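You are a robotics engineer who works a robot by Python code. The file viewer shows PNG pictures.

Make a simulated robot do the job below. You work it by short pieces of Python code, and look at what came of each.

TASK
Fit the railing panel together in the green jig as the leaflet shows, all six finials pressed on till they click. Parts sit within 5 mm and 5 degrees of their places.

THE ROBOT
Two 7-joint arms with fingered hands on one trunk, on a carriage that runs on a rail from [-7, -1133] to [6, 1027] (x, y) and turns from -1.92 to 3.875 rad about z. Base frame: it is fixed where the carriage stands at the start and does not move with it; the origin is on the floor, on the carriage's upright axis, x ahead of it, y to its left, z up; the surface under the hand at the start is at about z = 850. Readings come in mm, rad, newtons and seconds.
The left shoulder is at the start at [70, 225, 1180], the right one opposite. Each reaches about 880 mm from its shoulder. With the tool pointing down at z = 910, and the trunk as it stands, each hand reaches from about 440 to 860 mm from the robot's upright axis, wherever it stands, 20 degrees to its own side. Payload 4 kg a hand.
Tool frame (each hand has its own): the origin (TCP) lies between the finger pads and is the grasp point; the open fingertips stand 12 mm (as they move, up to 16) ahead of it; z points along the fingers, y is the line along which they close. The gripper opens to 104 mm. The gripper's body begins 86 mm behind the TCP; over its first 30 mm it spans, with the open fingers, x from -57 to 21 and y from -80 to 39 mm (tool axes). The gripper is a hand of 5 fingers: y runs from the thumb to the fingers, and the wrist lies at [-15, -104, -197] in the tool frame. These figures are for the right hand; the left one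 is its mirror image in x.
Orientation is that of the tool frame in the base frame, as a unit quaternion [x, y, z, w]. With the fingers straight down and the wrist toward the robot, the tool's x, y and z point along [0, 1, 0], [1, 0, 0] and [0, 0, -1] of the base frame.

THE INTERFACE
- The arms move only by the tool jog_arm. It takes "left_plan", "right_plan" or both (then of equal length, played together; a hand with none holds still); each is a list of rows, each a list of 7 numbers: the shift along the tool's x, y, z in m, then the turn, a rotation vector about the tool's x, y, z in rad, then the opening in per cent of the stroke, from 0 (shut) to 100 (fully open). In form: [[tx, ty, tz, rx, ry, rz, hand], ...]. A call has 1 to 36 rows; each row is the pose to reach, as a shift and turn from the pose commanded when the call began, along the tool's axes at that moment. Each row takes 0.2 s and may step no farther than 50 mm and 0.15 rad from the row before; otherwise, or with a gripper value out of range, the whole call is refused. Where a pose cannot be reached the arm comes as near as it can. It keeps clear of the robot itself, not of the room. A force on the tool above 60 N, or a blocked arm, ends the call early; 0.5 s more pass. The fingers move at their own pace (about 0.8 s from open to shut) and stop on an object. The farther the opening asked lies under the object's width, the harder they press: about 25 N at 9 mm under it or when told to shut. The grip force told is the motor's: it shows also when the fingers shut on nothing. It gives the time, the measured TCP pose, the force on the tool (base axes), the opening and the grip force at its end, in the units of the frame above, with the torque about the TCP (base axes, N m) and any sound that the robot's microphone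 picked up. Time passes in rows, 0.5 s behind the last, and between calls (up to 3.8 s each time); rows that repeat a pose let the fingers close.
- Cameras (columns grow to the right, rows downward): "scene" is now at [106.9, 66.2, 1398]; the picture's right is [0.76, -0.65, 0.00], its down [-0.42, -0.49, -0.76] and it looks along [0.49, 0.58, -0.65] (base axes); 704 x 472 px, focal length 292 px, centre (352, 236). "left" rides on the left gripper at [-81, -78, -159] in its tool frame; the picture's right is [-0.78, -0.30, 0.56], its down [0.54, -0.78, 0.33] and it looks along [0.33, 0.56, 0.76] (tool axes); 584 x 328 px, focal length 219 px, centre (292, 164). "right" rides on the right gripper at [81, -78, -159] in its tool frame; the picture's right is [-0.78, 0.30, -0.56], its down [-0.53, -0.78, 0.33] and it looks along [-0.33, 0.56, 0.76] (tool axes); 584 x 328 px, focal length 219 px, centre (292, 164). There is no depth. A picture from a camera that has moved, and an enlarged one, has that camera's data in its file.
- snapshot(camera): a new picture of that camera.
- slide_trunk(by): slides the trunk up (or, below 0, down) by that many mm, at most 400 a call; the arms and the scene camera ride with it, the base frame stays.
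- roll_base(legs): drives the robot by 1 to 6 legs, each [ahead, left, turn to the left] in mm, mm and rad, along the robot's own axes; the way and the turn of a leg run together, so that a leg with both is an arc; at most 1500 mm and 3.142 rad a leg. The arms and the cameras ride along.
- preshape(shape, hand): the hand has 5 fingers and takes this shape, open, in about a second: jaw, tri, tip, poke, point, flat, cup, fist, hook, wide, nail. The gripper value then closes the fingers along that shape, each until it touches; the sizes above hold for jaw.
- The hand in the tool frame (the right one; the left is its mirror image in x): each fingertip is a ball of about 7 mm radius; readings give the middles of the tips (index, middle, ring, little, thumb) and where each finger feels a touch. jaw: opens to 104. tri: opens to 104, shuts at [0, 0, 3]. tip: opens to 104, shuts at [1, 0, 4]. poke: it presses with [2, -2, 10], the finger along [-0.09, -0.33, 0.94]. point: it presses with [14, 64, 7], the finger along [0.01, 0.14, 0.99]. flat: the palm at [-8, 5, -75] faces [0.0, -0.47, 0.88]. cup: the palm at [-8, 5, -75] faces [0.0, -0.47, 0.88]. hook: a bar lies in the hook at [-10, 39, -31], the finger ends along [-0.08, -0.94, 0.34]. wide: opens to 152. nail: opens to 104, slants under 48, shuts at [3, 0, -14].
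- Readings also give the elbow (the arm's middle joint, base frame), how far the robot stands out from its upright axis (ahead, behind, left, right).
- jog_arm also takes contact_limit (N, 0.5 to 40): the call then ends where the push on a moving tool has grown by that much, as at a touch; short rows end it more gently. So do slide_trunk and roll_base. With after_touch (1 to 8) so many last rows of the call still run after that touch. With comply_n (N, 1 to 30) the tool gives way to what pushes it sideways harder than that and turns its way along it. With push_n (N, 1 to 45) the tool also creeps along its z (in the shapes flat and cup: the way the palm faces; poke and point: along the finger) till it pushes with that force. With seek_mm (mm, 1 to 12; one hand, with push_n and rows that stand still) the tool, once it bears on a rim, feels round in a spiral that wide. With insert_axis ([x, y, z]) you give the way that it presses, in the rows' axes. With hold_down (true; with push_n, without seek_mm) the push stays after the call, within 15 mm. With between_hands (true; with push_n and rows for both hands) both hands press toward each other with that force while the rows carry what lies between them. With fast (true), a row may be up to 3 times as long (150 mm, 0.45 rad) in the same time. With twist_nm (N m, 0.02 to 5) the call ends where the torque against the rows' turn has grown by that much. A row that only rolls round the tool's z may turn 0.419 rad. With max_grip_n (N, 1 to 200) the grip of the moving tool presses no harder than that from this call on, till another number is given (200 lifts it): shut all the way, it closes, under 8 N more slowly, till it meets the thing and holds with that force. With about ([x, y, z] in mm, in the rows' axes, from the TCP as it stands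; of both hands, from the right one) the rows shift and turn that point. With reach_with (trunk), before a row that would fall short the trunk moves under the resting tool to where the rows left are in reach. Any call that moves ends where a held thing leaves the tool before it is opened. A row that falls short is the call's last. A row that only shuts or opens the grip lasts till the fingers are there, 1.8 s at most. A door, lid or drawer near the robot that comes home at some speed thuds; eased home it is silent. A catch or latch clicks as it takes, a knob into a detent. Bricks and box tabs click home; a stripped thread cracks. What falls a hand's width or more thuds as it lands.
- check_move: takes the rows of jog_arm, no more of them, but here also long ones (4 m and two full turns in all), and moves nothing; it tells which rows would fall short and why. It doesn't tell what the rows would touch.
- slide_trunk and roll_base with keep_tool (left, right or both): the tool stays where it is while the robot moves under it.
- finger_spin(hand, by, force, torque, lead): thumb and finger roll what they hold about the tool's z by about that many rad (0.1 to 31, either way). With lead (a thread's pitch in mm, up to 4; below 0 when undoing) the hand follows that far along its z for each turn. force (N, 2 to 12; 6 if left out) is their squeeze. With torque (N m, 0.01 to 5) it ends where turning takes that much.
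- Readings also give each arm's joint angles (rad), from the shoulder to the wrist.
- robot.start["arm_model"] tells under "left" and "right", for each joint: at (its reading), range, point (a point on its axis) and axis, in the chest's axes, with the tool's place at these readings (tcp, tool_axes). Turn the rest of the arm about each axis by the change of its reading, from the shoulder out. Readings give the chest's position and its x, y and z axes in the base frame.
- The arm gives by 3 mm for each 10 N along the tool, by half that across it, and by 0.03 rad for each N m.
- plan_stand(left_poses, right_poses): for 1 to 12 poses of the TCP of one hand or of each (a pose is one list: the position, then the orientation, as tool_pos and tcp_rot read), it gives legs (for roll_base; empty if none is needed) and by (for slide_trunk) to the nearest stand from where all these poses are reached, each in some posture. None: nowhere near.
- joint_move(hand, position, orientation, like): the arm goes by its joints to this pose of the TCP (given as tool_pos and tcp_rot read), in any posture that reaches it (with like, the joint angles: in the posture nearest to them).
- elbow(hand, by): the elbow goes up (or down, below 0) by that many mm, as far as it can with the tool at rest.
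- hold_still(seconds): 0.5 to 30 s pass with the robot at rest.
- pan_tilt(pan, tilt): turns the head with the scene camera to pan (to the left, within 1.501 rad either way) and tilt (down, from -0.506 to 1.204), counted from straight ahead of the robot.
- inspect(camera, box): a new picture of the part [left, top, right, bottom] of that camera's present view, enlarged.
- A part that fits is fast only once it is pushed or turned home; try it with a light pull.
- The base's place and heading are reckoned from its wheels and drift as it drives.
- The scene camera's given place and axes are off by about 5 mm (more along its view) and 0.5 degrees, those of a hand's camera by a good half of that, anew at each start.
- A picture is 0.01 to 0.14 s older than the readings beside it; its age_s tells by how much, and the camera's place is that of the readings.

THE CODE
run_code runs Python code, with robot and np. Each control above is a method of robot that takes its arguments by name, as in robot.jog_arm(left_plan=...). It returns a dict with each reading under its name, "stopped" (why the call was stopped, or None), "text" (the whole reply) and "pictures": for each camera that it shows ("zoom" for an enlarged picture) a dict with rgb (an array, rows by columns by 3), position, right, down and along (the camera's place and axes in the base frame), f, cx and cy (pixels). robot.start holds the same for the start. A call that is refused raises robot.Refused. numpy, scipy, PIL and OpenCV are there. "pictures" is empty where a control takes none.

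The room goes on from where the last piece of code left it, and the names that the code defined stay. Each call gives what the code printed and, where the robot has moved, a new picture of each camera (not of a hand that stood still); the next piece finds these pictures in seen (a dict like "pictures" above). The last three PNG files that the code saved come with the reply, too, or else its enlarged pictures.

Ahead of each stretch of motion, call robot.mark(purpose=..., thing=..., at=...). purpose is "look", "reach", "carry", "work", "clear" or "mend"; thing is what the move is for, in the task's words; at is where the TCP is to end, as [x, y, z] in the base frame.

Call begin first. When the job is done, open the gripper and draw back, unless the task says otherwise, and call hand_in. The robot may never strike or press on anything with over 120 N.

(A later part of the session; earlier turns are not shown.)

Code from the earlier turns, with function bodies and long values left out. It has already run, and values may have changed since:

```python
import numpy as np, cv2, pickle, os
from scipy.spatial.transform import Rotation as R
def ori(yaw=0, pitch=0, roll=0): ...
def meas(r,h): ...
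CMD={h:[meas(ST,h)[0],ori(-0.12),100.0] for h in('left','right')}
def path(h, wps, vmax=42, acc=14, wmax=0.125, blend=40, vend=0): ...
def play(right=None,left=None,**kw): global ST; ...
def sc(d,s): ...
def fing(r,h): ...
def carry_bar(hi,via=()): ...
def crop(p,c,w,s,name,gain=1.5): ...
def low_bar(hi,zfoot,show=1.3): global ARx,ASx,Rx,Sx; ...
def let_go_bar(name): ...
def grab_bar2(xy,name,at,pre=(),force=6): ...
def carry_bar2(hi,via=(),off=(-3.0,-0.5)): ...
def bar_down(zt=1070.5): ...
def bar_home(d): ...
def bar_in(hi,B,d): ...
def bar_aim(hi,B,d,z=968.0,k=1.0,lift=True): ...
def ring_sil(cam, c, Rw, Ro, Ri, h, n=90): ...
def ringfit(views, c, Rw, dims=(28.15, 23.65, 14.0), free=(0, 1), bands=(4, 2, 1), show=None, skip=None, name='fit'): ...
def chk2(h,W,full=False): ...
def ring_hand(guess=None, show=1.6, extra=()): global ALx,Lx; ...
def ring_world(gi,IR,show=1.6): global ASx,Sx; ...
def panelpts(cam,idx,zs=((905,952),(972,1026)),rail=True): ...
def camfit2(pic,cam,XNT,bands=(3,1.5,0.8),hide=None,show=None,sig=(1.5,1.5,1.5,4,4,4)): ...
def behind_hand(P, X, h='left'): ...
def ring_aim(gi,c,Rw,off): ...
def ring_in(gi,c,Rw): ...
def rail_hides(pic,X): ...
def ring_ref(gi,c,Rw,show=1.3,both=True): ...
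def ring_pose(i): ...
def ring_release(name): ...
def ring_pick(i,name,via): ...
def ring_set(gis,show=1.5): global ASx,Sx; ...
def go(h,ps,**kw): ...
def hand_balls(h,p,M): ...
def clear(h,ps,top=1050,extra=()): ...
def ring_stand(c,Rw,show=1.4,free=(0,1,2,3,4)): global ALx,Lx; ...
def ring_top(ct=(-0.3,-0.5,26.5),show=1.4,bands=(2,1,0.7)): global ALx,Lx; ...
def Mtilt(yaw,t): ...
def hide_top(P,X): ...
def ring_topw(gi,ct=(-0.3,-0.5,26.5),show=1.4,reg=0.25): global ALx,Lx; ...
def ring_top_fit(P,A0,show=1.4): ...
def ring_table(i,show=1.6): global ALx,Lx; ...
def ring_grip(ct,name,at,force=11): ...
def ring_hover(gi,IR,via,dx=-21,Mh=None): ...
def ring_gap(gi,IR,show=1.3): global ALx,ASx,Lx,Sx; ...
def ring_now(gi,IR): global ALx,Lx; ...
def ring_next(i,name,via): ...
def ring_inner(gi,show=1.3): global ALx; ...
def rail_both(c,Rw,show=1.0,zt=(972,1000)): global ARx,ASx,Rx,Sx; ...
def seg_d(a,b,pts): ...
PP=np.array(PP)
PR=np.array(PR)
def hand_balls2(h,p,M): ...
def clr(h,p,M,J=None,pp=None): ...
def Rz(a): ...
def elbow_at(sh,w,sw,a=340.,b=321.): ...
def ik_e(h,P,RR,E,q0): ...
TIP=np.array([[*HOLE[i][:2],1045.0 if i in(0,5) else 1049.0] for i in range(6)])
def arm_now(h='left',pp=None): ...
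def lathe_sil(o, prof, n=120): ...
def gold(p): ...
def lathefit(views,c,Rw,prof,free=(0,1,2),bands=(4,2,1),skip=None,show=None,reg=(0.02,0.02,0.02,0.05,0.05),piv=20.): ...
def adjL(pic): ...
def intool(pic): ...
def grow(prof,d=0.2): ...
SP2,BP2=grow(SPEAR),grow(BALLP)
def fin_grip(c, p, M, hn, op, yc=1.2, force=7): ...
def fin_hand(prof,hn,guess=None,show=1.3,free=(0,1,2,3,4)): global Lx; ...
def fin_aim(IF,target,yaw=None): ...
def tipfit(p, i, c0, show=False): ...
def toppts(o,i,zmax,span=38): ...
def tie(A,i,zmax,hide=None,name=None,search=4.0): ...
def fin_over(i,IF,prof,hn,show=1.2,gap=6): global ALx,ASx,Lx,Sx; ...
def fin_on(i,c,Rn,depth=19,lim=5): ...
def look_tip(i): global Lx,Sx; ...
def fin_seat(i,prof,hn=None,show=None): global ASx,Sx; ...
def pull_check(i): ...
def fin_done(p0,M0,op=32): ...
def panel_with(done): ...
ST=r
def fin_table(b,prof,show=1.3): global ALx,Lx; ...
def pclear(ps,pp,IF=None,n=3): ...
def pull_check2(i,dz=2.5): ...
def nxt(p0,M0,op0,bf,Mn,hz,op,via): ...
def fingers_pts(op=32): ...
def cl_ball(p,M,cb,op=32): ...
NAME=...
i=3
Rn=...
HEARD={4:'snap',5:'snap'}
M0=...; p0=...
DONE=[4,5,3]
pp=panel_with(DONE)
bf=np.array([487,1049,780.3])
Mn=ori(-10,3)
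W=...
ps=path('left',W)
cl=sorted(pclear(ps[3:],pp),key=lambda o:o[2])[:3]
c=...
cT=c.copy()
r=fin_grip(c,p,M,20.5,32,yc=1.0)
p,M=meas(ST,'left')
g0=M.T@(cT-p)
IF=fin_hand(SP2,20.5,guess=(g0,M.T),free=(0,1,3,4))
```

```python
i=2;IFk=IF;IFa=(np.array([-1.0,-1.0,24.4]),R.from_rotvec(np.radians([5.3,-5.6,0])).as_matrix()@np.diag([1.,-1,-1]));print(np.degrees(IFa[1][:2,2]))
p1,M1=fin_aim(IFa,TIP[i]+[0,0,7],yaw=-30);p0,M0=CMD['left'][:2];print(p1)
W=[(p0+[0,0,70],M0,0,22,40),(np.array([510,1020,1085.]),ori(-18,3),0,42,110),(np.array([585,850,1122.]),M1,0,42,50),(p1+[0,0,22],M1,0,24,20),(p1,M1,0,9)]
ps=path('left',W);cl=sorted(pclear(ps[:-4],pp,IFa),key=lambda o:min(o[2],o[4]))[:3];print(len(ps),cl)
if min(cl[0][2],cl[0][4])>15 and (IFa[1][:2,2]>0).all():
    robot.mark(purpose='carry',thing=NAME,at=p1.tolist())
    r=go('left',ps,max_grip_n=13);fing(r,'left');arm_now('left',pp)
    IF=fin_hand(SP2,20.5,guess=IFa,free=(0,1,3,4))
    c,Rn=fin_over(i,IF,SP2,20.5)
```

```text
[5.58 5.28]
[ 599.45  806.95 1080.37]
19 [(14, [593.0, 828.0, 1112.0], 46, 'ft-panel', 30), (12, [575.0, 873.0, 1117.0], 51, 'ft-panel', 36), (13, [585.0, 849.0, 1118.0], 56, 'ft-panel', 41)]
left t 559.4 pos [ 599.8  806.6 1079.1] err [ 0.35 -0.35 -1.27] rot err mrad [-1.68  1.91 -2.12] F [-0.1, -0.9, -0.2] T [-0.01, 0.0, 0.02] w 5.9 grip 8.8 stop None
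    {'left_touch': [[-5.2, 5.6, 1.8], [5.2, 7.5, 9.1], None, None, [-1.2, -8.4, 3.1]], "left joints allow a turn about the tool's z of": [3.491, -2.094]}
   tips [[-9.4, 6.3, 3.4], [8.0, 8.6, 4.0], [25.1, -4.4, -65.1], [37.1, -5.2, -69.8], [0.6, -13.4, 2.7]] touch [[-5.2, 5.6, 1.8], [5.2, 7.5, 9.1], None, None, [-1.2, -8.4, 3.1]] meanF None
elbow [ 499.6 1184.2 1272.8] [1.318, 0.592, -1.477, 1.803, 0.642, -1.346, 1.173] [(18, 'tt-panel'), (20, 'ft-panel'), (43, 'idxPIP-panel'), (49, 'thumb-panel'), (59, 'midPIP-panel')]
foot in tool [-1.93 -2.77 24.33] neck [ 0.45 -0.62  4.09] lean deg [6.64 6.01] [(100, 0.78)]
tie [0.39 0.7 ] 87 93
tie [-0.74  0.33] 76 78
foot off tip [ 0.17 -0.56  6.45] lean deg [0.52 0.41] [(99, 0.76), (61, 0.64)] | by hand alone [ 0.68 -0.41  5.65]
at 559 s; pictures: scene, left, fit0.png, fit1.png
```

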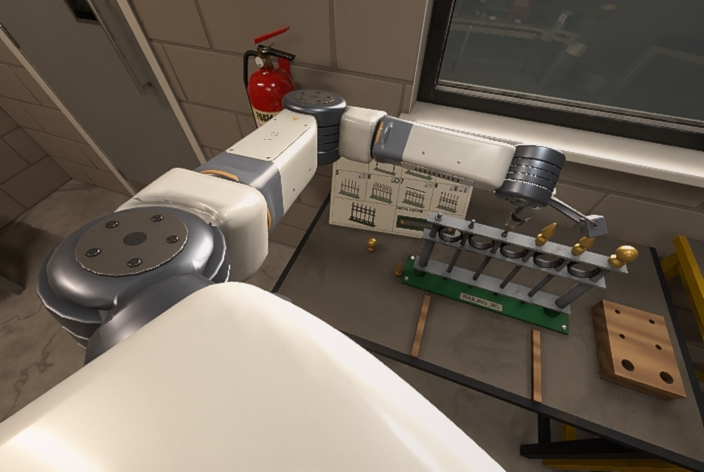

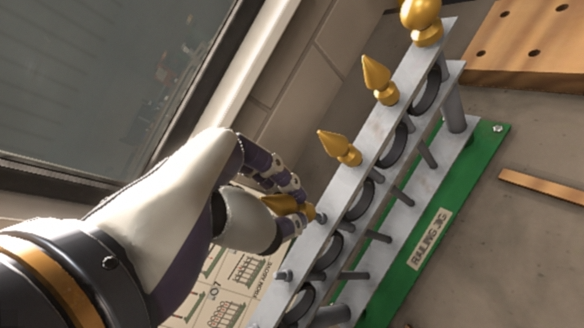

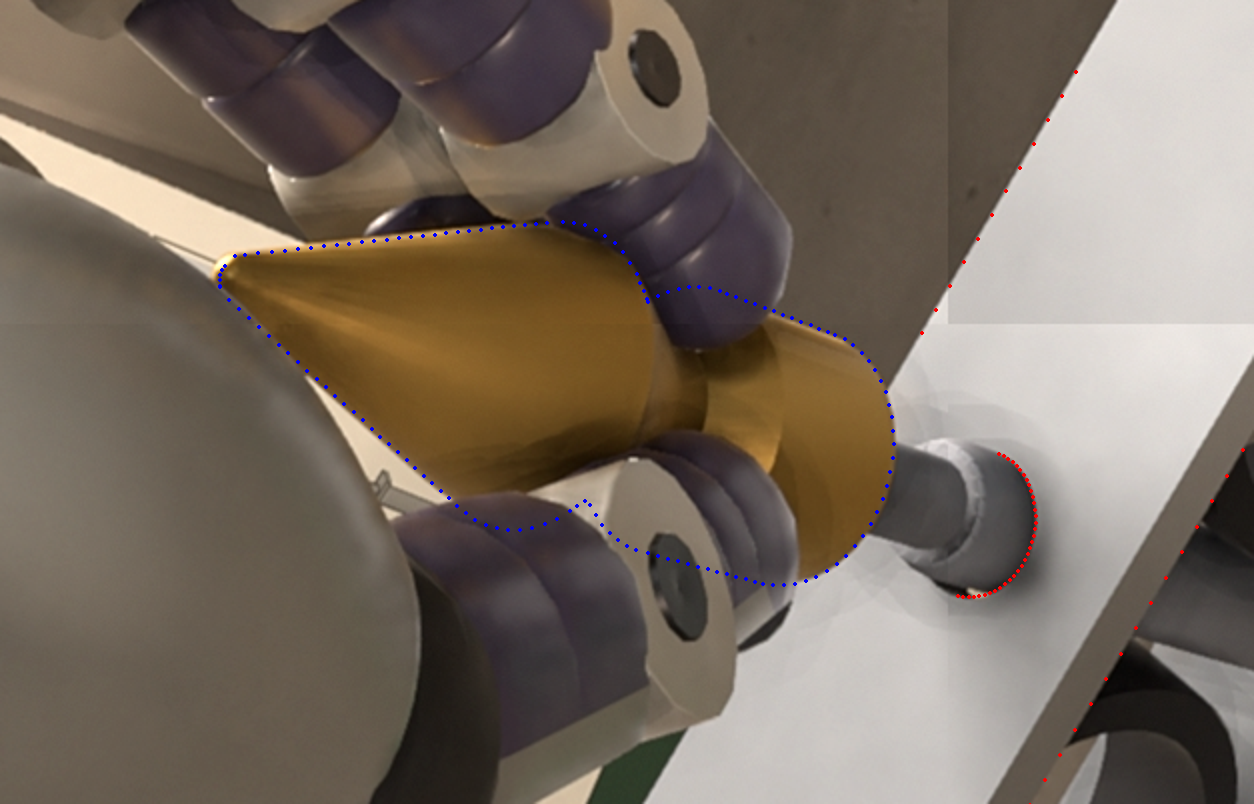

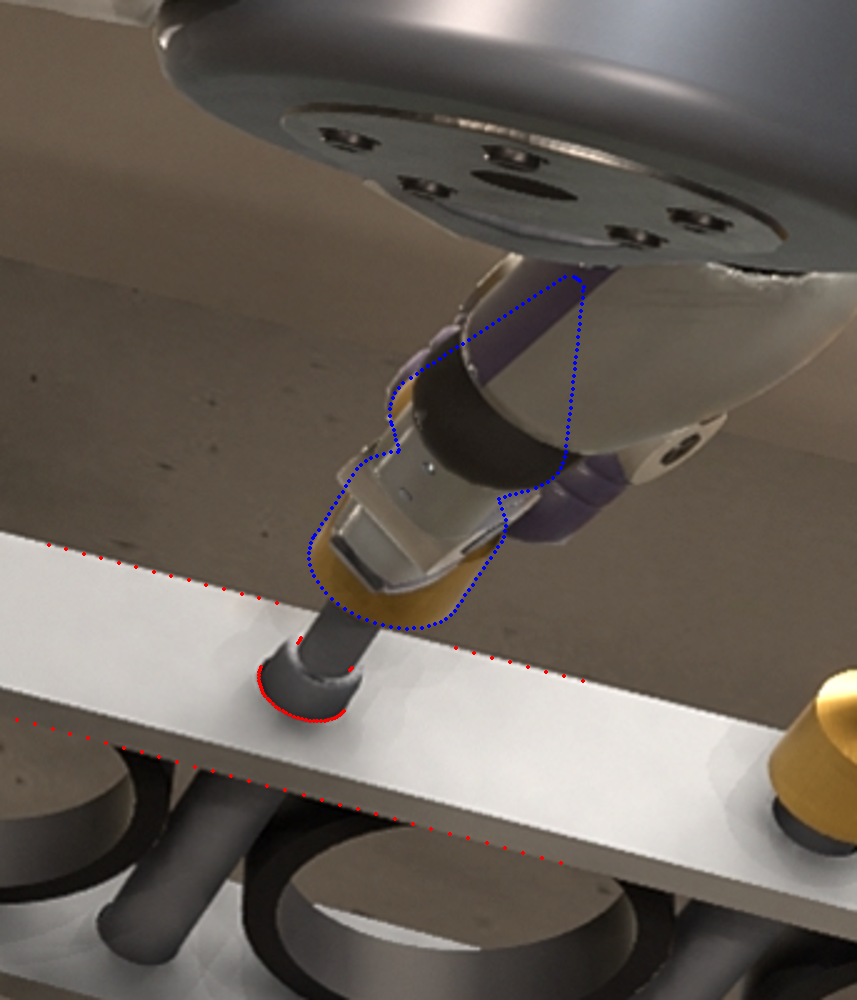

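```python
r,z0=fin_on(i,c,Rn);HEARD[i]=r.get('heard')
if r.get('heard')=='snap':
    r,p0,M0=pull_check2(i,3.5)
```

```text
left t 562.9 pos [ 599.3  807.3 1060. ] err [ 0.24 -0.03  5.1 ] rot err mrad [-4.39 -5.02 -1.18] F [0.8, 0.7, 0.3] T [0.02, -0.05, 0.01] w 7.2 grip 13.0 stop stopped in row 14 (left hand): the force on the tool changed by as much as was asked; the commanded pose now lies on the row's line, as far along as the tool got
    {'left_touch': [[-5.7, 4.6, -0.7], [3.6, 6.6, 10.9], None, None, [-0.2, -8.7, 1.8]], "left joints allow a turn about the tool's z of": [3.491, -2.094], 'heard': 'snap', 'stopped in row 14 (left hand)': "the force on the tool changed by as much as was asked; the commanded pose now lies on the row's line, as far along as the tool got"}
   tips [[-8.2, 6.3, 3.1], [6.8, 9.3, 4.0], [25.1, -4.4, -65.1], [37.1, -5.2, -69.8], [-0.2, -13.2, 2.1]] touch [[-5.7, 4.6, -0.7], [3.6, 6.6, 10.9], None, None, [-0.2, -8.7, 1.8]] meanF None
foot below the top by 12.6 [('heard', 'snap')]
left t 563.9 pos [ 599.9  806.5 1061.8] err [ 0.84 -0.83 -1.7 ] rot err mrad [ 3.43  1.8  -3.22] F [0.2, 0.4, -2.9] T [0.01, -0.04, -0.01] w 6.6 grip 12.7 stop None
    {'left_mean force': [-0.25, 0.07, -2.6], 'left_touch': [[-5.4, 5.5, 1.2], [5.2, 5.6, 9.2], None, None, [0.9, -9.2, 1.7]], "left joints allow a turn about the tool's z of": [3.491, -2.094]}
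pull [-0.25, 0.07, -2.6] None rose 1.7999999999999545
   tips [[-8.9, 6.0, 2.7], [8.0, 9.1, 4.3], [25.1, -4.4, -65.1], [37.1, -5.2, -69.8], [-1.1, -12.7, 2.9]] touch [[-5.4, 5.5, 1.2], [5.2, 5.6, 9.2], None, None, [0.9, -9.2, 1.7]] meanF [-0.25, 0.07, -2.6]
at 564 s; pictures: scene, left, c.png
```

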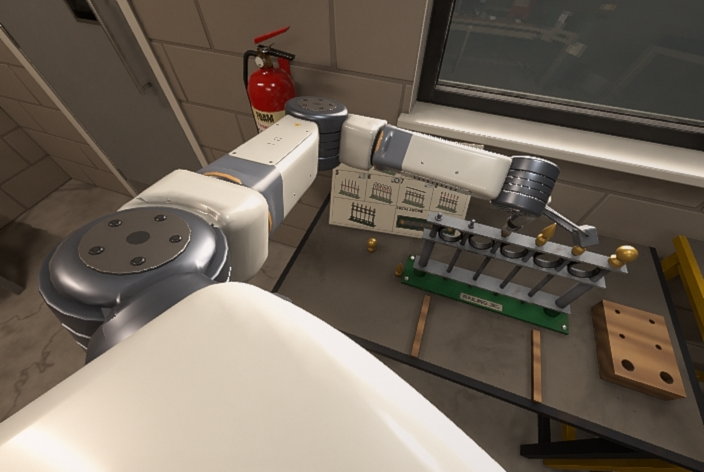

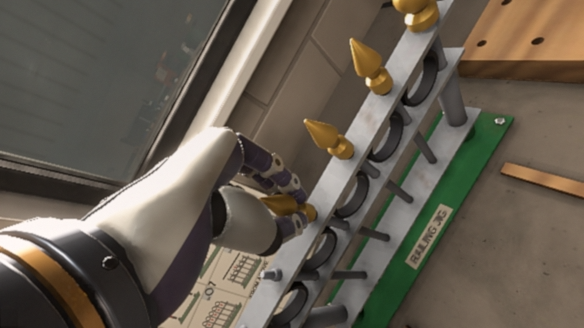

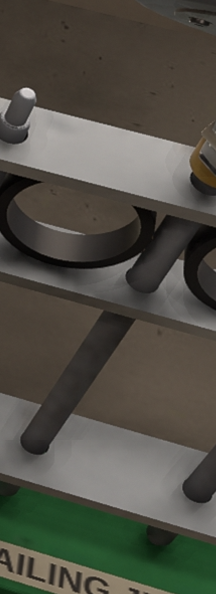

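```python
DONE=[4,5,3,2];pp=panel_with(DONE);bf=np.array([579,1008,780.3])
print('panel pts y max',(PP[:,1]+PR).max(),np.unique(PP[PP[:,1]>965][:,2].round()))
for yw in (0,5,10,15,20):
    for pt,ro in((3,0),(3,-3),(3,-6),(8,-3)):
        M_=ori(yw,pt,ro);g=bf+[0,0,20.5]-M_@np.array([0.2,1.2,3.6]);best={}
        for z in range(0,280,10):
            for d,n in clr('left',g+[0,0,z],M_,None,pp): best[n]=min(best.get(n,999),d)
        print(yw,pt,ro,[(round(d),n) for d,n in sorted((d,n) for n,d in best.items())[:4]])
print(ori(10,8,-3))
```

```text
panel pts y max 968.0 []
0 3 0 [(19, 'palm-panel'), (21, 'idxPIP-panel'), (27, 'ft-panel'), (39, 'midPIP-panel')]
0 3 -3 [(24, 'palm-panel'), (24, 'idxPIP-panel'), (27, 'ft-panel'), (42, 'midPIP-panel')]
0 3 -6 [(26, 'idxPIP-panel'), (27, 'ft-panel'), (28, 'palm-panel'), (42, 'tt-panel')]
0 8 -3 [(23, 'idxPIP-panel'), (27, 'ft-panel'), (29, 'palm-panel'), (41, 'midPIP-panel')]
5 3 0 [(18, 'palm-panel'), (25, 'idxPIP-panel'), (29, 'ft-panel'), (41, 'tt-panel')]
5 3 -3 [(23, 'palm-panel'), (28, 'idxPIP-panel'), (29, 'ft-panel'), (40, 'tt-panel')]
5 3 -6 [(27, 'palm-panel'), (29, 'ft-panel'), (30, 'idxPIP-panel'), (40, 'tt-panel')]
5 8 -3 [(27, 'idxPIP-panel'), (27, 'palm-panel'), (29, 'ft-panel'), (40, 'tt-panel')]
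10 3 0 [(16, 'palm-panel'), (29, 'idxPIP-panel'), (31, 'ft-panel'), (39, 'tt-panel')]
10 3 -3 [(21, 'palm-panel'), (31, 'ft-panel'), (32, 'idxPIP-panel'), (39, 'tt-panel')]
10 3 -6 [(26, 'palm-panel'), (32, 'ft-panel'), (34, 'idxPIP-panel'), (39, 'tt-panel')]
10 8 -3 [(25, 'palm-panel'), (30, 'idxPIP-panel'), (31, 'ft-panel'), (38, 'tt-panel')]
15 3 0 [(15, 'palm-panel'), (33, 'idxPIP-panel'), (33, 'ft-panel'), (37, 'tt-panel')]
15 3 -3 [(20, 'palm-panel'), (33, 'ft-panel'), (35, 'idxPIP-panel'), (37, 'tt-panel')]
15 3 -6 [(25, 'palm-panel'), (34, 'ft-panel'), (37, 'tt-panel'), (38, 'idxPIP-panel')]
15 8 -3 [(23, 'palm-panel'), (34, 'idxPIP-panel'), (34, 'ft-panel'), (36, 'tt-panel')]
20 3 0 [(13, 'palm-panel'), (34, 'cam-panel'), (35, 'tt-panel'), (35, 'ft-panel')]
20 3 -3 [(18, 'palm-panel'), (35, 'tt-panel'), (36, 'ft-panel'), (37, 'cam-panel')]
20 3 -6 [(23, 'palm-panel'), (35, 'tt-panel'), (36, 'ft-panel'), (40, 'cam-panel')]
20 8 -3 [(21, 'palm-panel'), (34, 'tt-panel'), (36, 'ft-panel'), (37, 'idxPIP-panel')]
[[-0.17  0.97  0.15]
 [ 0.98  0.18 -0.03]
 [-0.05  0.14 -0.99]]
at 564 s; pictures: none, as the robot has not moved
```

```python
robot.mark(purpose='clear',thing=NAME,at=(p0+[0,0,65]).tolist())
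r=play(left=[(p0+[0,0,1.2],M0,0),(p0-[0,0,1],M0,0),(p0-[0,0,1],M0,32),(p0-[0,0,1],M0,32)]);fing(r,'left')
Mn=ori(10,4,-3)
W=[(p0+[0,0,70],M0,32,24,22),(np.array([570,1000,1125.]),ori(-8,3,-2),32,42,70),(np.array([566,1040,1000.]),Mn,32,42,60),(bf+[-2,8,120],Mn,32,36,40),(bf+[0,1,66],Mn,32,20)]
ps=path('left',W);cl=sorted(pclear(ps[3:],pp),key=lambda o:o[2])[:4];print(len(ps),cl)
if r['left_grip_width']>28 and cl[0][2]>15:
    robot.mark(purpose='reach',thing=NAME,at=(bf+[0,0,24]).tolist())
    r=go('left',ps);arm_now('left',pp)
    cs=fin_seat(2,SP2,None)
    c,p,M=fin_table(bf,SP2)
```

```text
left t 566.0 pos [ 598.2  807.3 1058.9] err [-0.86 -0.03 -0.1 ] rot err mrad [ 3.43  1.8  -3.22] F [-0.2, 0.1, 0.1] T [0.02, 0.0, 0.01] w 34.9 grip 0.1 stop None
    {'left_mean force': [-0.12, -0.35, 0.04], "left joints allow a turn about the tool's z of": [3.491, -2.094]}
   tips [[-8.5, 23.9, 4.3], [8.3, 23.0, 4.3], [24.7, -7.3, -54.9], [35.1, -8.2, -62.0], [-0.5, -24.7, 3.3]] touch None meanF [-0.12, -0.35, 0.04]
19 [(14, [579.0, 1010.0, 855.0], 24, 'palm-panel', 99), (0, [598.0, 814.0, 1126.0], 25, 'ft-panel', 99), (15, [579.0, 1009.0, 846.0], 25, 'palm-panel', 99), (13, [578.0, 1013.0, 874.0], 26, 'palm-panel', 99)]
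left t 570.6 pos [ 578.2 1008.   846.6] err [-0.8 -1.   0.3] rot err mrad [0.45 3.41 0.81] F [0.0, 0.7, -0.1] T [-0.01, 0.02, -0.02] w 34.9 grip 0.2 stop None
    {"left joints allow a turn about the tool's z of": [6.283, -1.745]}
elbow [ 432.2 1298.7 1181.7] [0.829, 0.857, -1.592, 1.782, 0.182, -1.292, 1.995] [(24, 'palm-panel'), (34, 'ft-panel'), (39, 'tt-panel'), (40, 'idxPIP-panel'), (56, 'cam-panel')]
tie [0.47 0.88] 67 68
seat [  0.    -0.5  -12.61] z 1036.4 [(153, 0.66)]
free z [ 578.67 1007.54  781.1 ] [(130, 0.94)]
base [ 578.97 1007.9   780.3 ] in tool [ 2.25 -5.8  65.17] [(130, 0.94)]
at 571 s; pictures: scene, left, fit0.png
```

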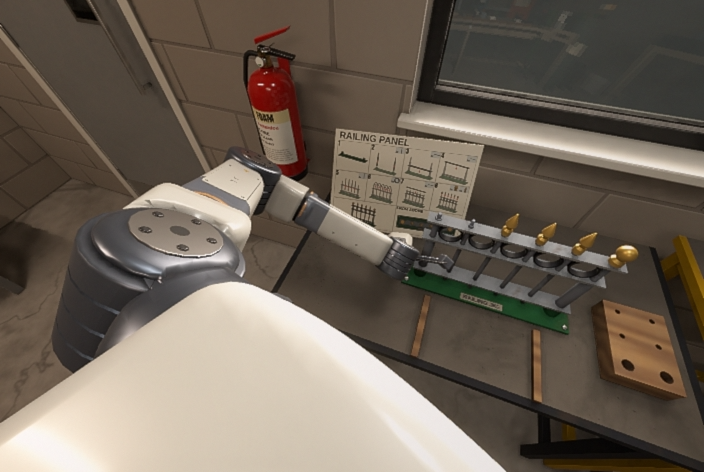

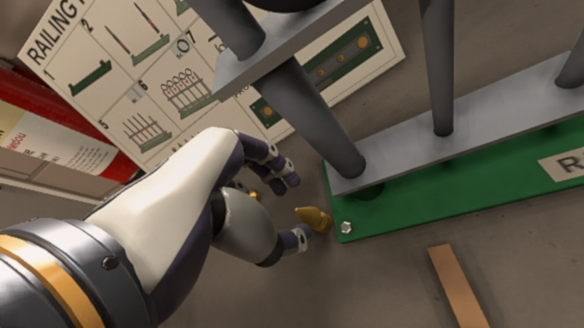

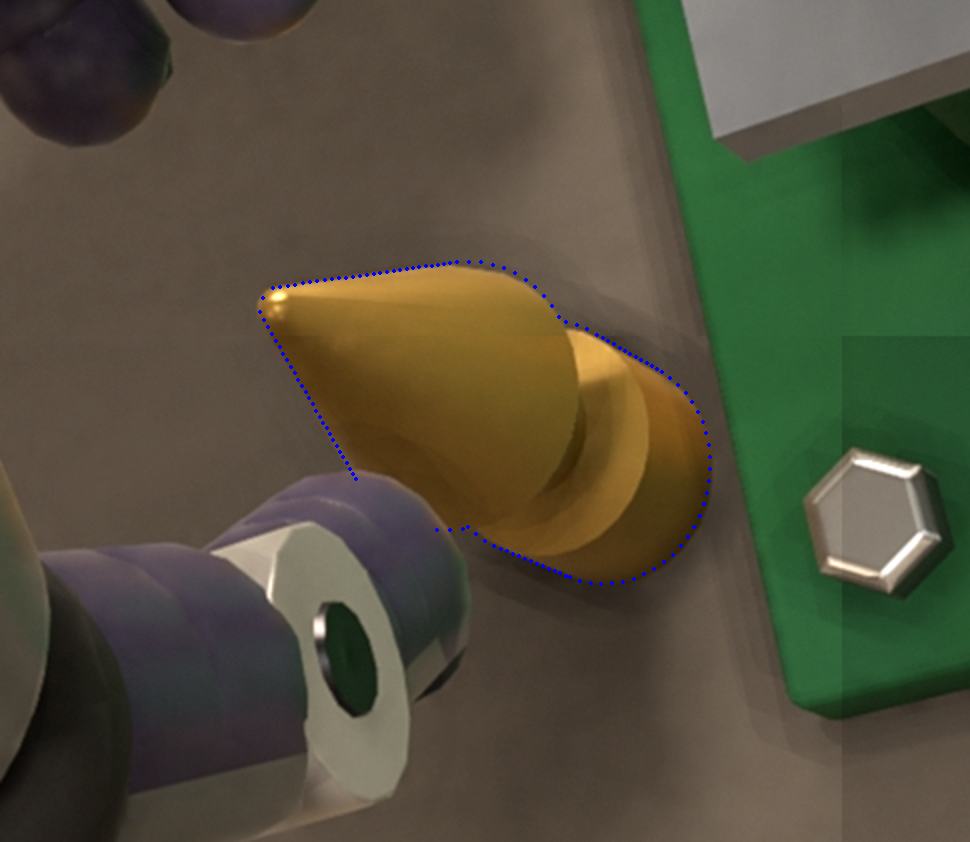

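```python
cT=c.copy();r=fin_grip(c,p,M,20.5,32,yc=0.8)
p,M=meas(ST,'left');g0=M.T@(cT-p);print(g0)
IF=fin_hand(SP2,20.5,guess=(g0,M.T),free=(0,1,3,4))
```

```text
shift [ -2.19  -1.64 -41.4 ]
left t 572.1 pos [ 576.7 1005.2  804.7] err [-0.11 -2.16 -0.2 ] rot err mrad [0.45 3.41 0.81] F [0.9, 0.4, 0.2] T [0.01, 0.03, -0.01] w 34.9 grip 0.0 stop None
    {"left joints allow a turn about the tool's z of": [6.283, -2.793]}
touch before None
left t 573.8 pos [ 576.5 1005.2  804.7] err [-0.31 -2.16 -0.2 ] rot err mrad [-1.11  4.78  2.  ] F [-0.7, -0.3, 0.6] T [-0.03, 0.0, 0.01] w 8.3 grip 4.1 stop None
    {'left_mean force': [0.06, 0.12, 0.08], 'left_touch': [[-5.1, 6.3, -1.7], [4.4, 7.0, 10.0], None, None, [1.4, -10.7, 2.1]], "left joints allow a turn about the tool's z of": [6.283, -2.793]}
   tips [[-8.6, 7.3, 3.5], [9.2, 10.4, 3.7], [24.2, -7.3, -55.8], [35.1, -8.2, -62.0], [0.0, -15.4, 2.9]] touch [[-5.1, 6.3, -1.7], [4.4, 7.0, 10.0], None, None, [1.4, -10.7, 2.1]] meanF [0.06, 0.12, 0.08]
[ 3.5   1.32 24.39]
foot in tool [ 0.4  -2.95 24.22] neck [ 1.96 -0.27  3.96] lean deg [4.35 7.5 ] [(82, 0.9)]
at 574 s; pictures: scene, left, fit0.png
```

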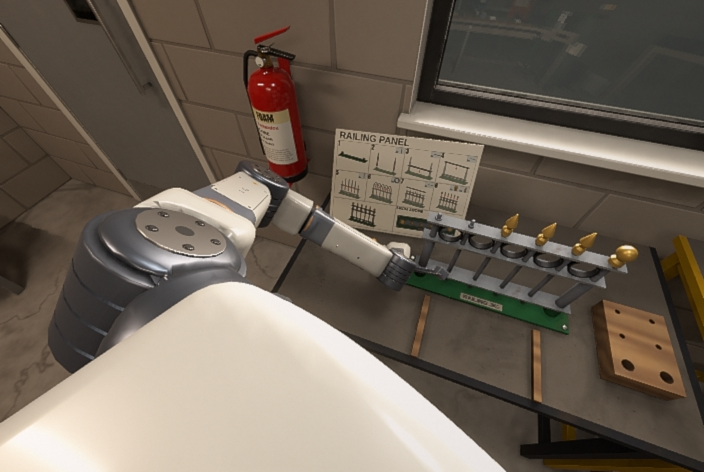

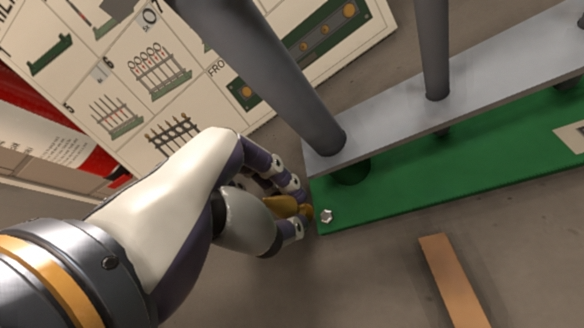

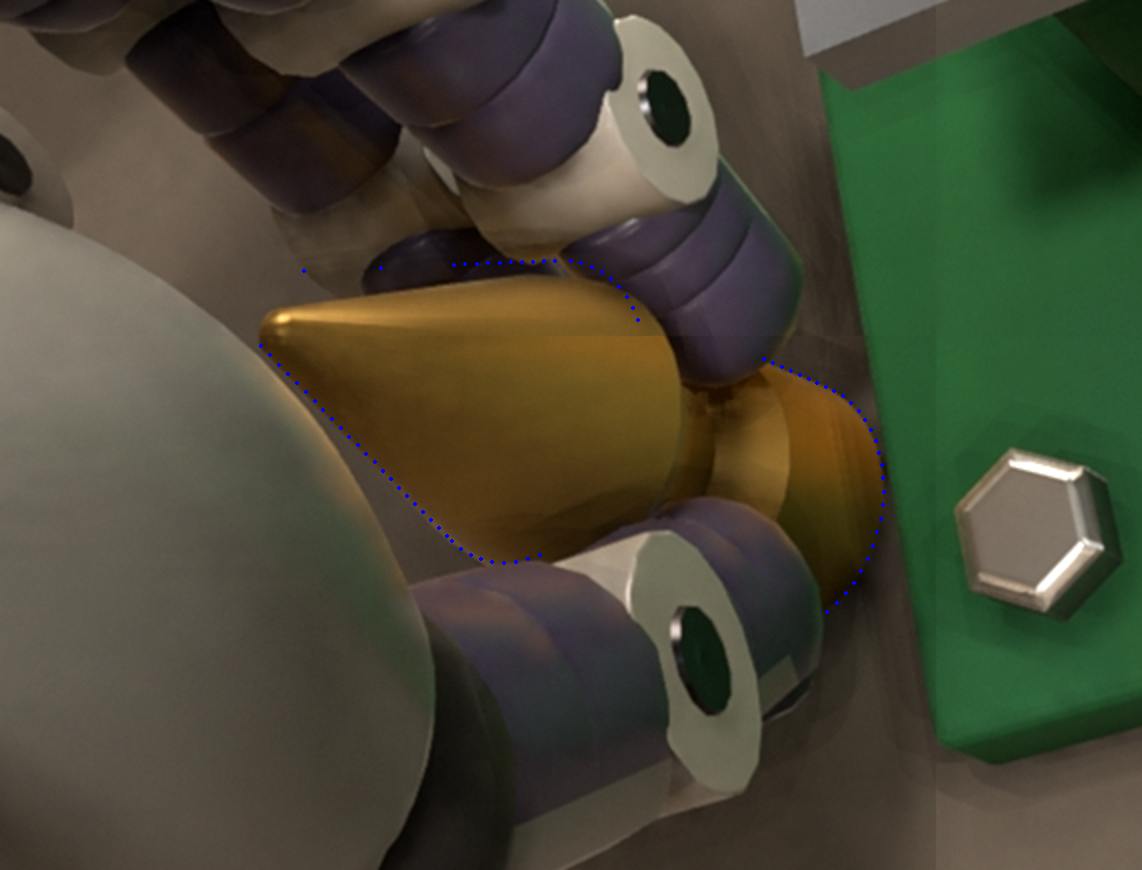

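```python
def ifm(c,lx,ly): return (np.array(c,float),R.from_rotvec(np.radians([ly,-lx,0])).as_matrix()@np.diag([1.,-1,-1]))
IF=fin_hand(SP2,20.5,guess=ifm([-0.3,-3.2,24.3],2.5,5),free=(0,1,3,4))
```

```text
foot in tool [ 0.67 -2.45 24.35] neck [ 1.39 -1.25  3.9 ] lean deg [2.03 3.36] [(99, 0.9)]
at 574 s; pictures: fit0.png
```

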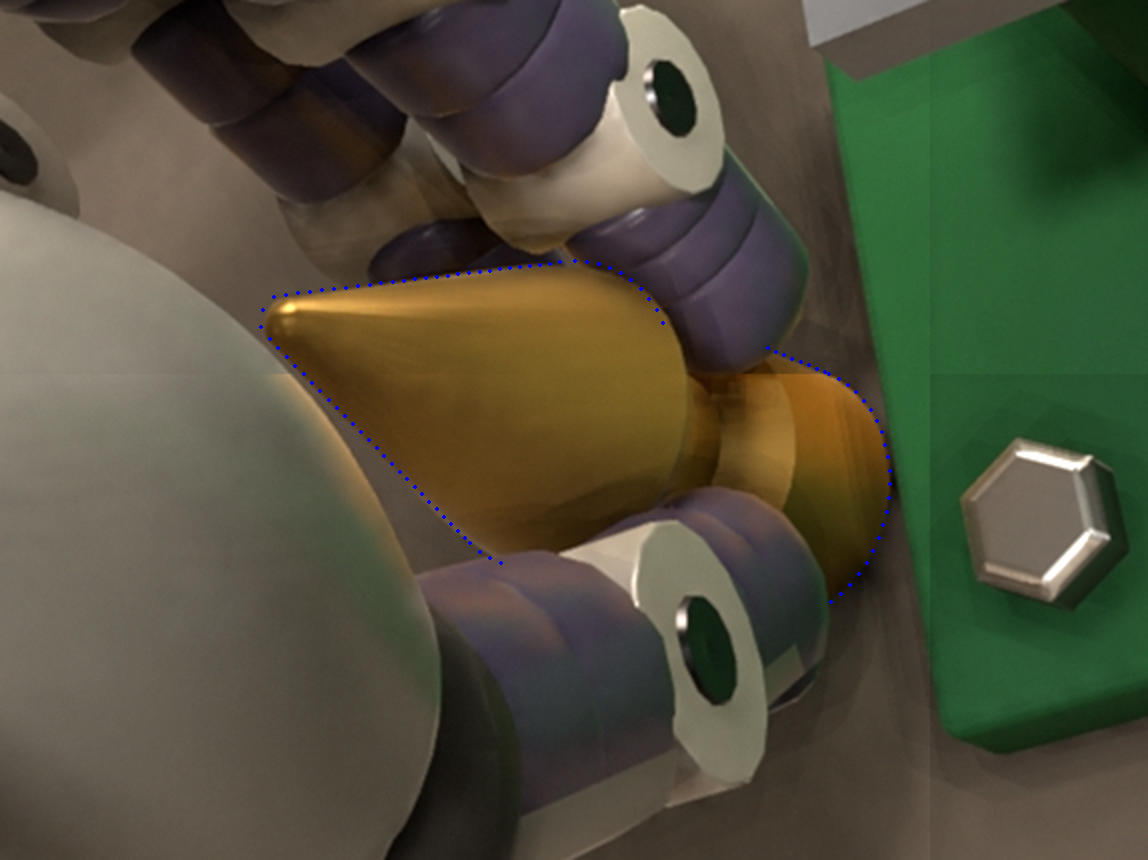

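```python
i=1;IFa=ifm([-1.0,-2.8,24.3],4.5,4.2)
p1,M1=fin_aim(IFa,TIP[i]+[0,0,7],yaw=-30);p0,M0=CMD['left'][:2];print(p1)
W=[(p0+[-2,6,60],M0,0,20,30),(np.array([562,1035,1000.]),ori(8,4,-3),0,42,60),(np.array([570,1000,1120.]),ori(-10,4,-2),0,42,60),(p1+[0,0,34],M1,0,30,30),(p1,M1,0,10)]
ps=path('left',W);cl=sorted(pclear(ps[:-4],pp,IFa),key=lambda o:min(o[2],o[4]))[:4];print(len(ps),cl)
if min(cl[0][2],cl[0][4])>15:
    robot.mark(purpose='carry',thing=NAME,at=p1.tolist())
    r=go('left',ps,max_grip_n=13);fing(r,'left');arm_now('left',pp)
    IF=fin_hand(SP2,20.5,guess=IFa,free=(0,1,3,4))
    c,Rn=fin_over(i,IF,SP2,20.5)
```

```text
[ 602.12  876.35 1080.44]
19 [(2, [575.0, 1012.0, 851.0], 28, 'palm-panel', 31), (0, [577.0, 1008.0, 813.0], 34, 'palm-panel', 29), (14, [600.0, 886.0, 1115.0], 50, 'ft-panel', 29), (1, [576.0, 1010.0, 832.0], 32, 'palm-panel', 30)]
left t 578.1 pos [ 602.   876.1 1080.4] err [-0.12 -0.25 -0.04] rot err mrad [-2.64  1.39 -1.84] F [-0.4, 0.3, 0.7] T [0.0, 0.02, 0.04] w 5.8 grip 9.5 stop None
    {'left_touch': [[-5.4, 5.6, -0.6], [6.1, 6.0, 8.9], None, None, [1.2, -8.8, 3.6]], "left joints allow a turn about the tool's z of": [3.665, -2.094]}
   tips [[-8.6, 4.9, 3.9], [10.3, 9.1, 3.9], [25.4, -5.0, -64.9], [37.1, -6.5, -70.6], [0.1, -13.0, 1.9]] touch [[-5.4, 5.6, -0.6], [6.1, 6.0, 8.9], None, None, [1.2, -8.8, 3.6]] meanF None
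elbow [ 484.8 1255.  1269.5] [1.269, 0.799, -1.424, 1.948, 0.677, -1.302, 1.121] [(18, 'tt-panel'), (22, 'ft-panel'), (45, 'idxPIP-panel'), (49, 'thumb-panel'), (61, 'midPIP-panel')]
foot in tool [-0.17 -2.46 24.26] neck [ 1.64 -0.67  3.92] lean deg [5.05 5.  ] [(95, 0.65)]
tie [0.05 0.82] 97 105
tie [-0.24  1.02] 72 83
foot off tip [2.03 0.28 7.38] lean deg [1.45 0.08] [(94, 0.73), (58, 0.57)] | by hand alone [1.79 0.02 8.01]
at 578 s; pictures: scene, left, fit0.png, fit1.png
```

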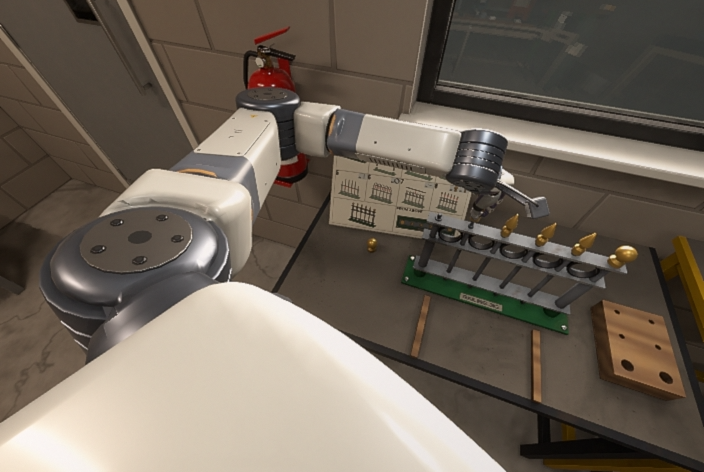

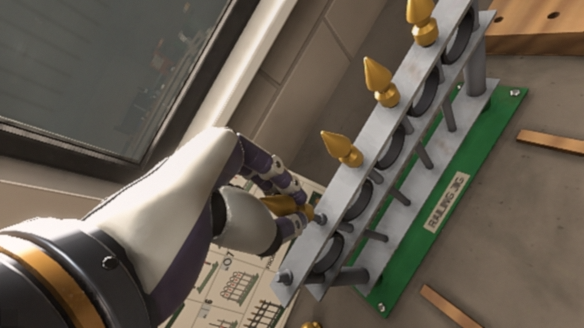

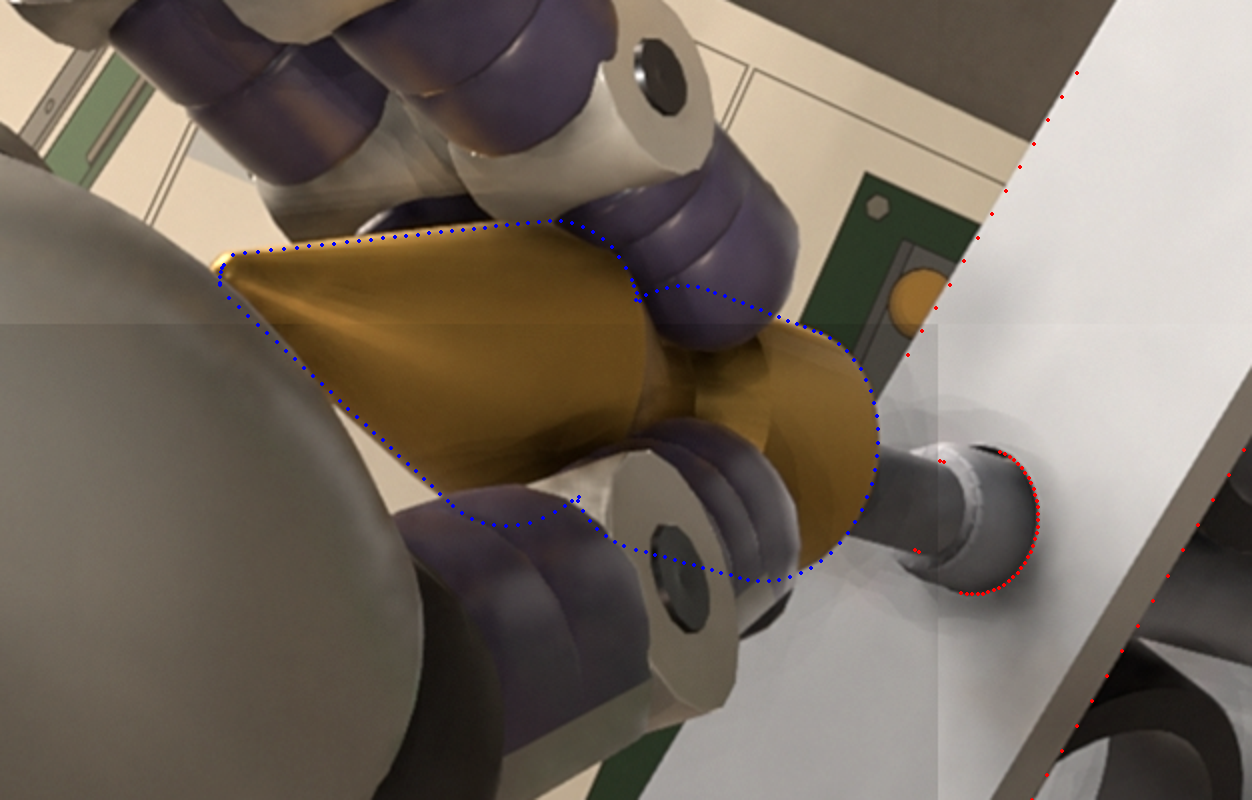

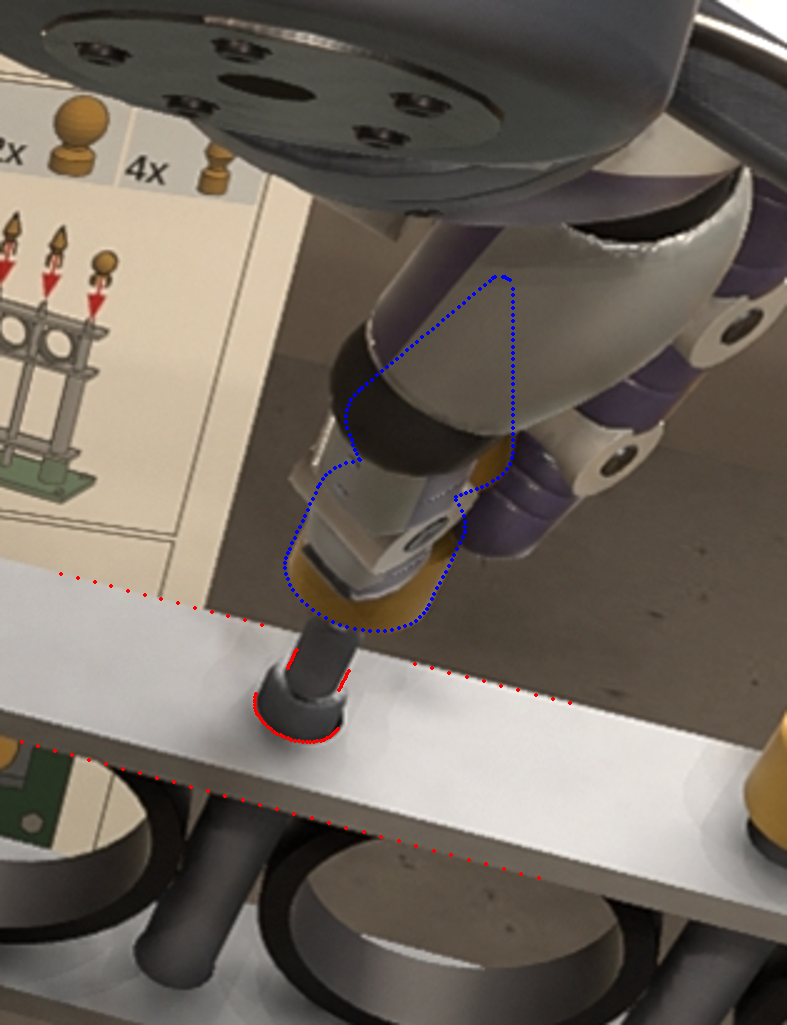

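```python
r,z0=fin_on(i,c,Rn);HEARD[i]=r.get('heard')
if r.get('heard')=='snap':
    r,p0,M0=pull_check2(i,3.5)
```

```text
left t 582.5 pos [ 598.8  874.8 1060.7] err [-0.67 -1.24  6.68] rot err mrad [-3.39  1.6  -1.25] F [-0.2, 0.3, -0.4] T [-0.02, 0.04, -0.01] w 5.4 grip 13.1 stop stopped in row 19 (left hand): the force on the tool changed by as much as was asked; the commanded pose now lies on the row's line, as far along as the tool got
    {'left_touch': [[-4.8, 4.0, -3.4], [6.9, 6.1, 8.2], None, None, [1.4, -9.1, 4.5]], "left joints allow a turn about the tool's z of": [3.665, -1.92], 'heard': 'snap', 'stopped in row 19 (left hand)': "the force on the tool changed by as much as was asked; the commanded pose now lies on the row's line, as far along as the tool got"}
   tips [[-7.9, 4.2, 2.7], [11.2, 9.0, 4.3], [25.4, -5.0, -64.9], [37.1, -6.5, -70.6], [-0.2, -11.3, 3.3]] touch [[-4.8, 4.0, -3.4], [6.9, 6.1, 8.2], None, None, [1.4, -9.1, 4.5]] meanF None
foot below the top by 12.3 [('heard', 'snap')]
left t 583.6 pos [ 599.7  875.7 1063.6] err [ 0.23 -0.34 -0.6 ] rot err mrad [-2.82  4.23  1.57] F [0.2, 1.4, -2.2] T [0.08, -0.01, -0.01] w 4.1 grip 13.0 stop None
    {'left_mean force': [-0.43, 0.58, -2.77], 'left_touch': [[-5.7, 4.6, -2.6], [5.8, 6.1, 8.8], None, None, [1.5, -9.0, 3.1]], "left joints allow a turn about the tool's z of": [3.665, -1.92]}
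pull [-0.43, 0.58, -2.77] None rose 2.8999999999998636
   tips [[-7.9, 5.5, 4.4], [10.0, 8.7, 4.3], [24.6, -3.8, -65.7], [37.1, -6.5, -70.6], [0.7, -13.0, 3.1]] touch [[-5.7, 4.6, -2.6], [5.8, 6.1, 8.8], None, None, [1.5, -9.0, 3.1]] meanF [-0.43, 0.58, -2.77]
at 584 s; pictures: scene, left, c.png
```

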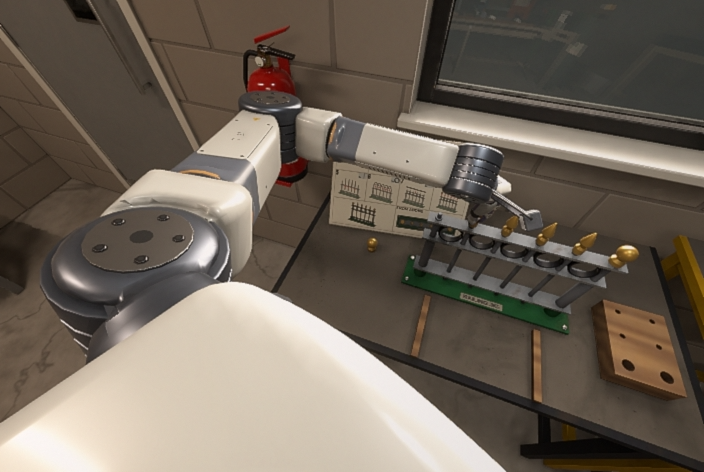

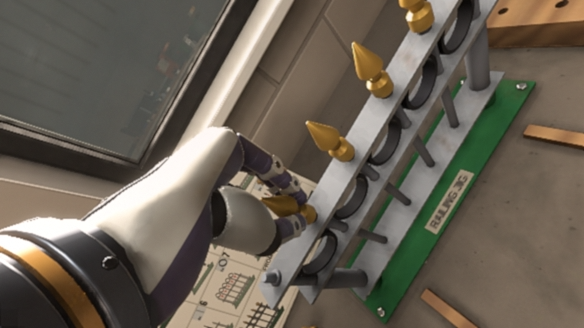

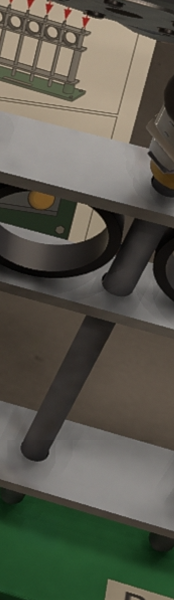

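```python
DONE=[4,5,3,2,1];pp=panel_with(DONE);bk=np.array([638,1109,780.3])
robot.mark(purpose='clear',thing=NAME,at=(p0+[0,0,65]).tolist())
r=play(left=[(p0+[0,0,1.2],M0,0),(p0-[0,0,1.5],M0,0),(p0-[0,0,1.5],M0,32),(p0-[0,0,1.5],M0,32)]);fing(r,'left')
Mn=ori(-12,4)
W=[(p0+[0,0,70],M0,32,24,22),(np.array([612,1070,1115.]),ori(-20,4),41,42,90),(bk+[0,0,130],Mn,41,42,40),(bk+[0,0,68],Mn,41,20)]
ps=path('left',W);cl=sorted(pclear(ps[3:],pp),key=lambda o:o[2])[:4];print(len(ps),cl,clr('left',bk+[0,0,20],Mn,None,pp)[:3])
if r['left_grip_width']>28 and cl[0][2]>15:
    NAME='ball finial';robot.mark(purpose='reach',thing=NAME,at=(bk+[0,0,21]).tolist())
    r=go('left',ps);arm_now('left',pp)
    cs=fin_seat(1,SP2,None)
    c,p,M=fin_table(bk,BP2)
```

```text
left t 586.3 pos [ 599.9  875.5 1058.3] err [ 0.43 -0.54 -0.9 ] rot err mrad [-3.39  1.6  -1.25] F [-0.2, -0.4, 0.4] T [-0.03, 0.0, 0.0] w 34.3 grip 0.0 stop None
    {'left_mean force': [0.08, -0.18, -0.1], "left joints allow a turn about the tool's z of": [3.665, -2.094]}
   tips [[-9.5, 23.9, 4.3], [9.8, 23.8, 3.8], [25.6, -6.8, -55.9], [36.2, -7.8, -61.8], [0.7, -24.9, 2.9]] touch None meanF [0.08, -0.18, -0.1]
19 [(0, [600.0, 881.0, 1124.0], 25, 'ft-panel', 99), (1, [601.0, 896.0, 1129.0], 28, 'ft-panel', 99), (2, [602.0, 919.0, 1127.0], 36, 'ft-panel', 99), (3, [604.0, 954.0, 1124.0], 57, 'tt-panel', 99)] [(np.float64(41.055660644519264), 'ft-leaf'), (np.float64(46.239678915278944), 'midPIP-leaf'), (np.float64(52.84469439896941), 'idxPIP-leaf')]
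left t 590.6 pos [ 637.2 1107.6  848.7] err [-0.8 -1.4  0.4] rot err mrad [ 1.65 -1.5  -4.62] F [-0.2, -0.1, 0.0] T [-0.01, 0.0, 0.01] w 41.8 grip 0.2 stop None
    {"left joints allow a turn about the tool's z of": [5.934, -2.618]}
elbow [ 396.9 1373.3 1229.8] [0.785, 1.134, -1.529, 1.679, 0.178, -0.71, 1.58] [(66, 'ft-leaf'), (71, 'cam-panel'), (71, 'midPIP-leaf'), (78, 'idxPIP-leaf'), (82, 'ringPIP-leaf')]
tie [0.37 0.69] 69 70
seat [  0.    -0.99 -12.07] z 1036.9 [(142, 0.55)]
free z [ 639.08 1107.54  777.02] [(141, 0.9)]
base [ 637.63 1106.71  780.3 ] in tool [-1.4  -5.53 66.7 ] [(136, 0.74)]
at 591 s; pictures: scene, left, fit0.png
```

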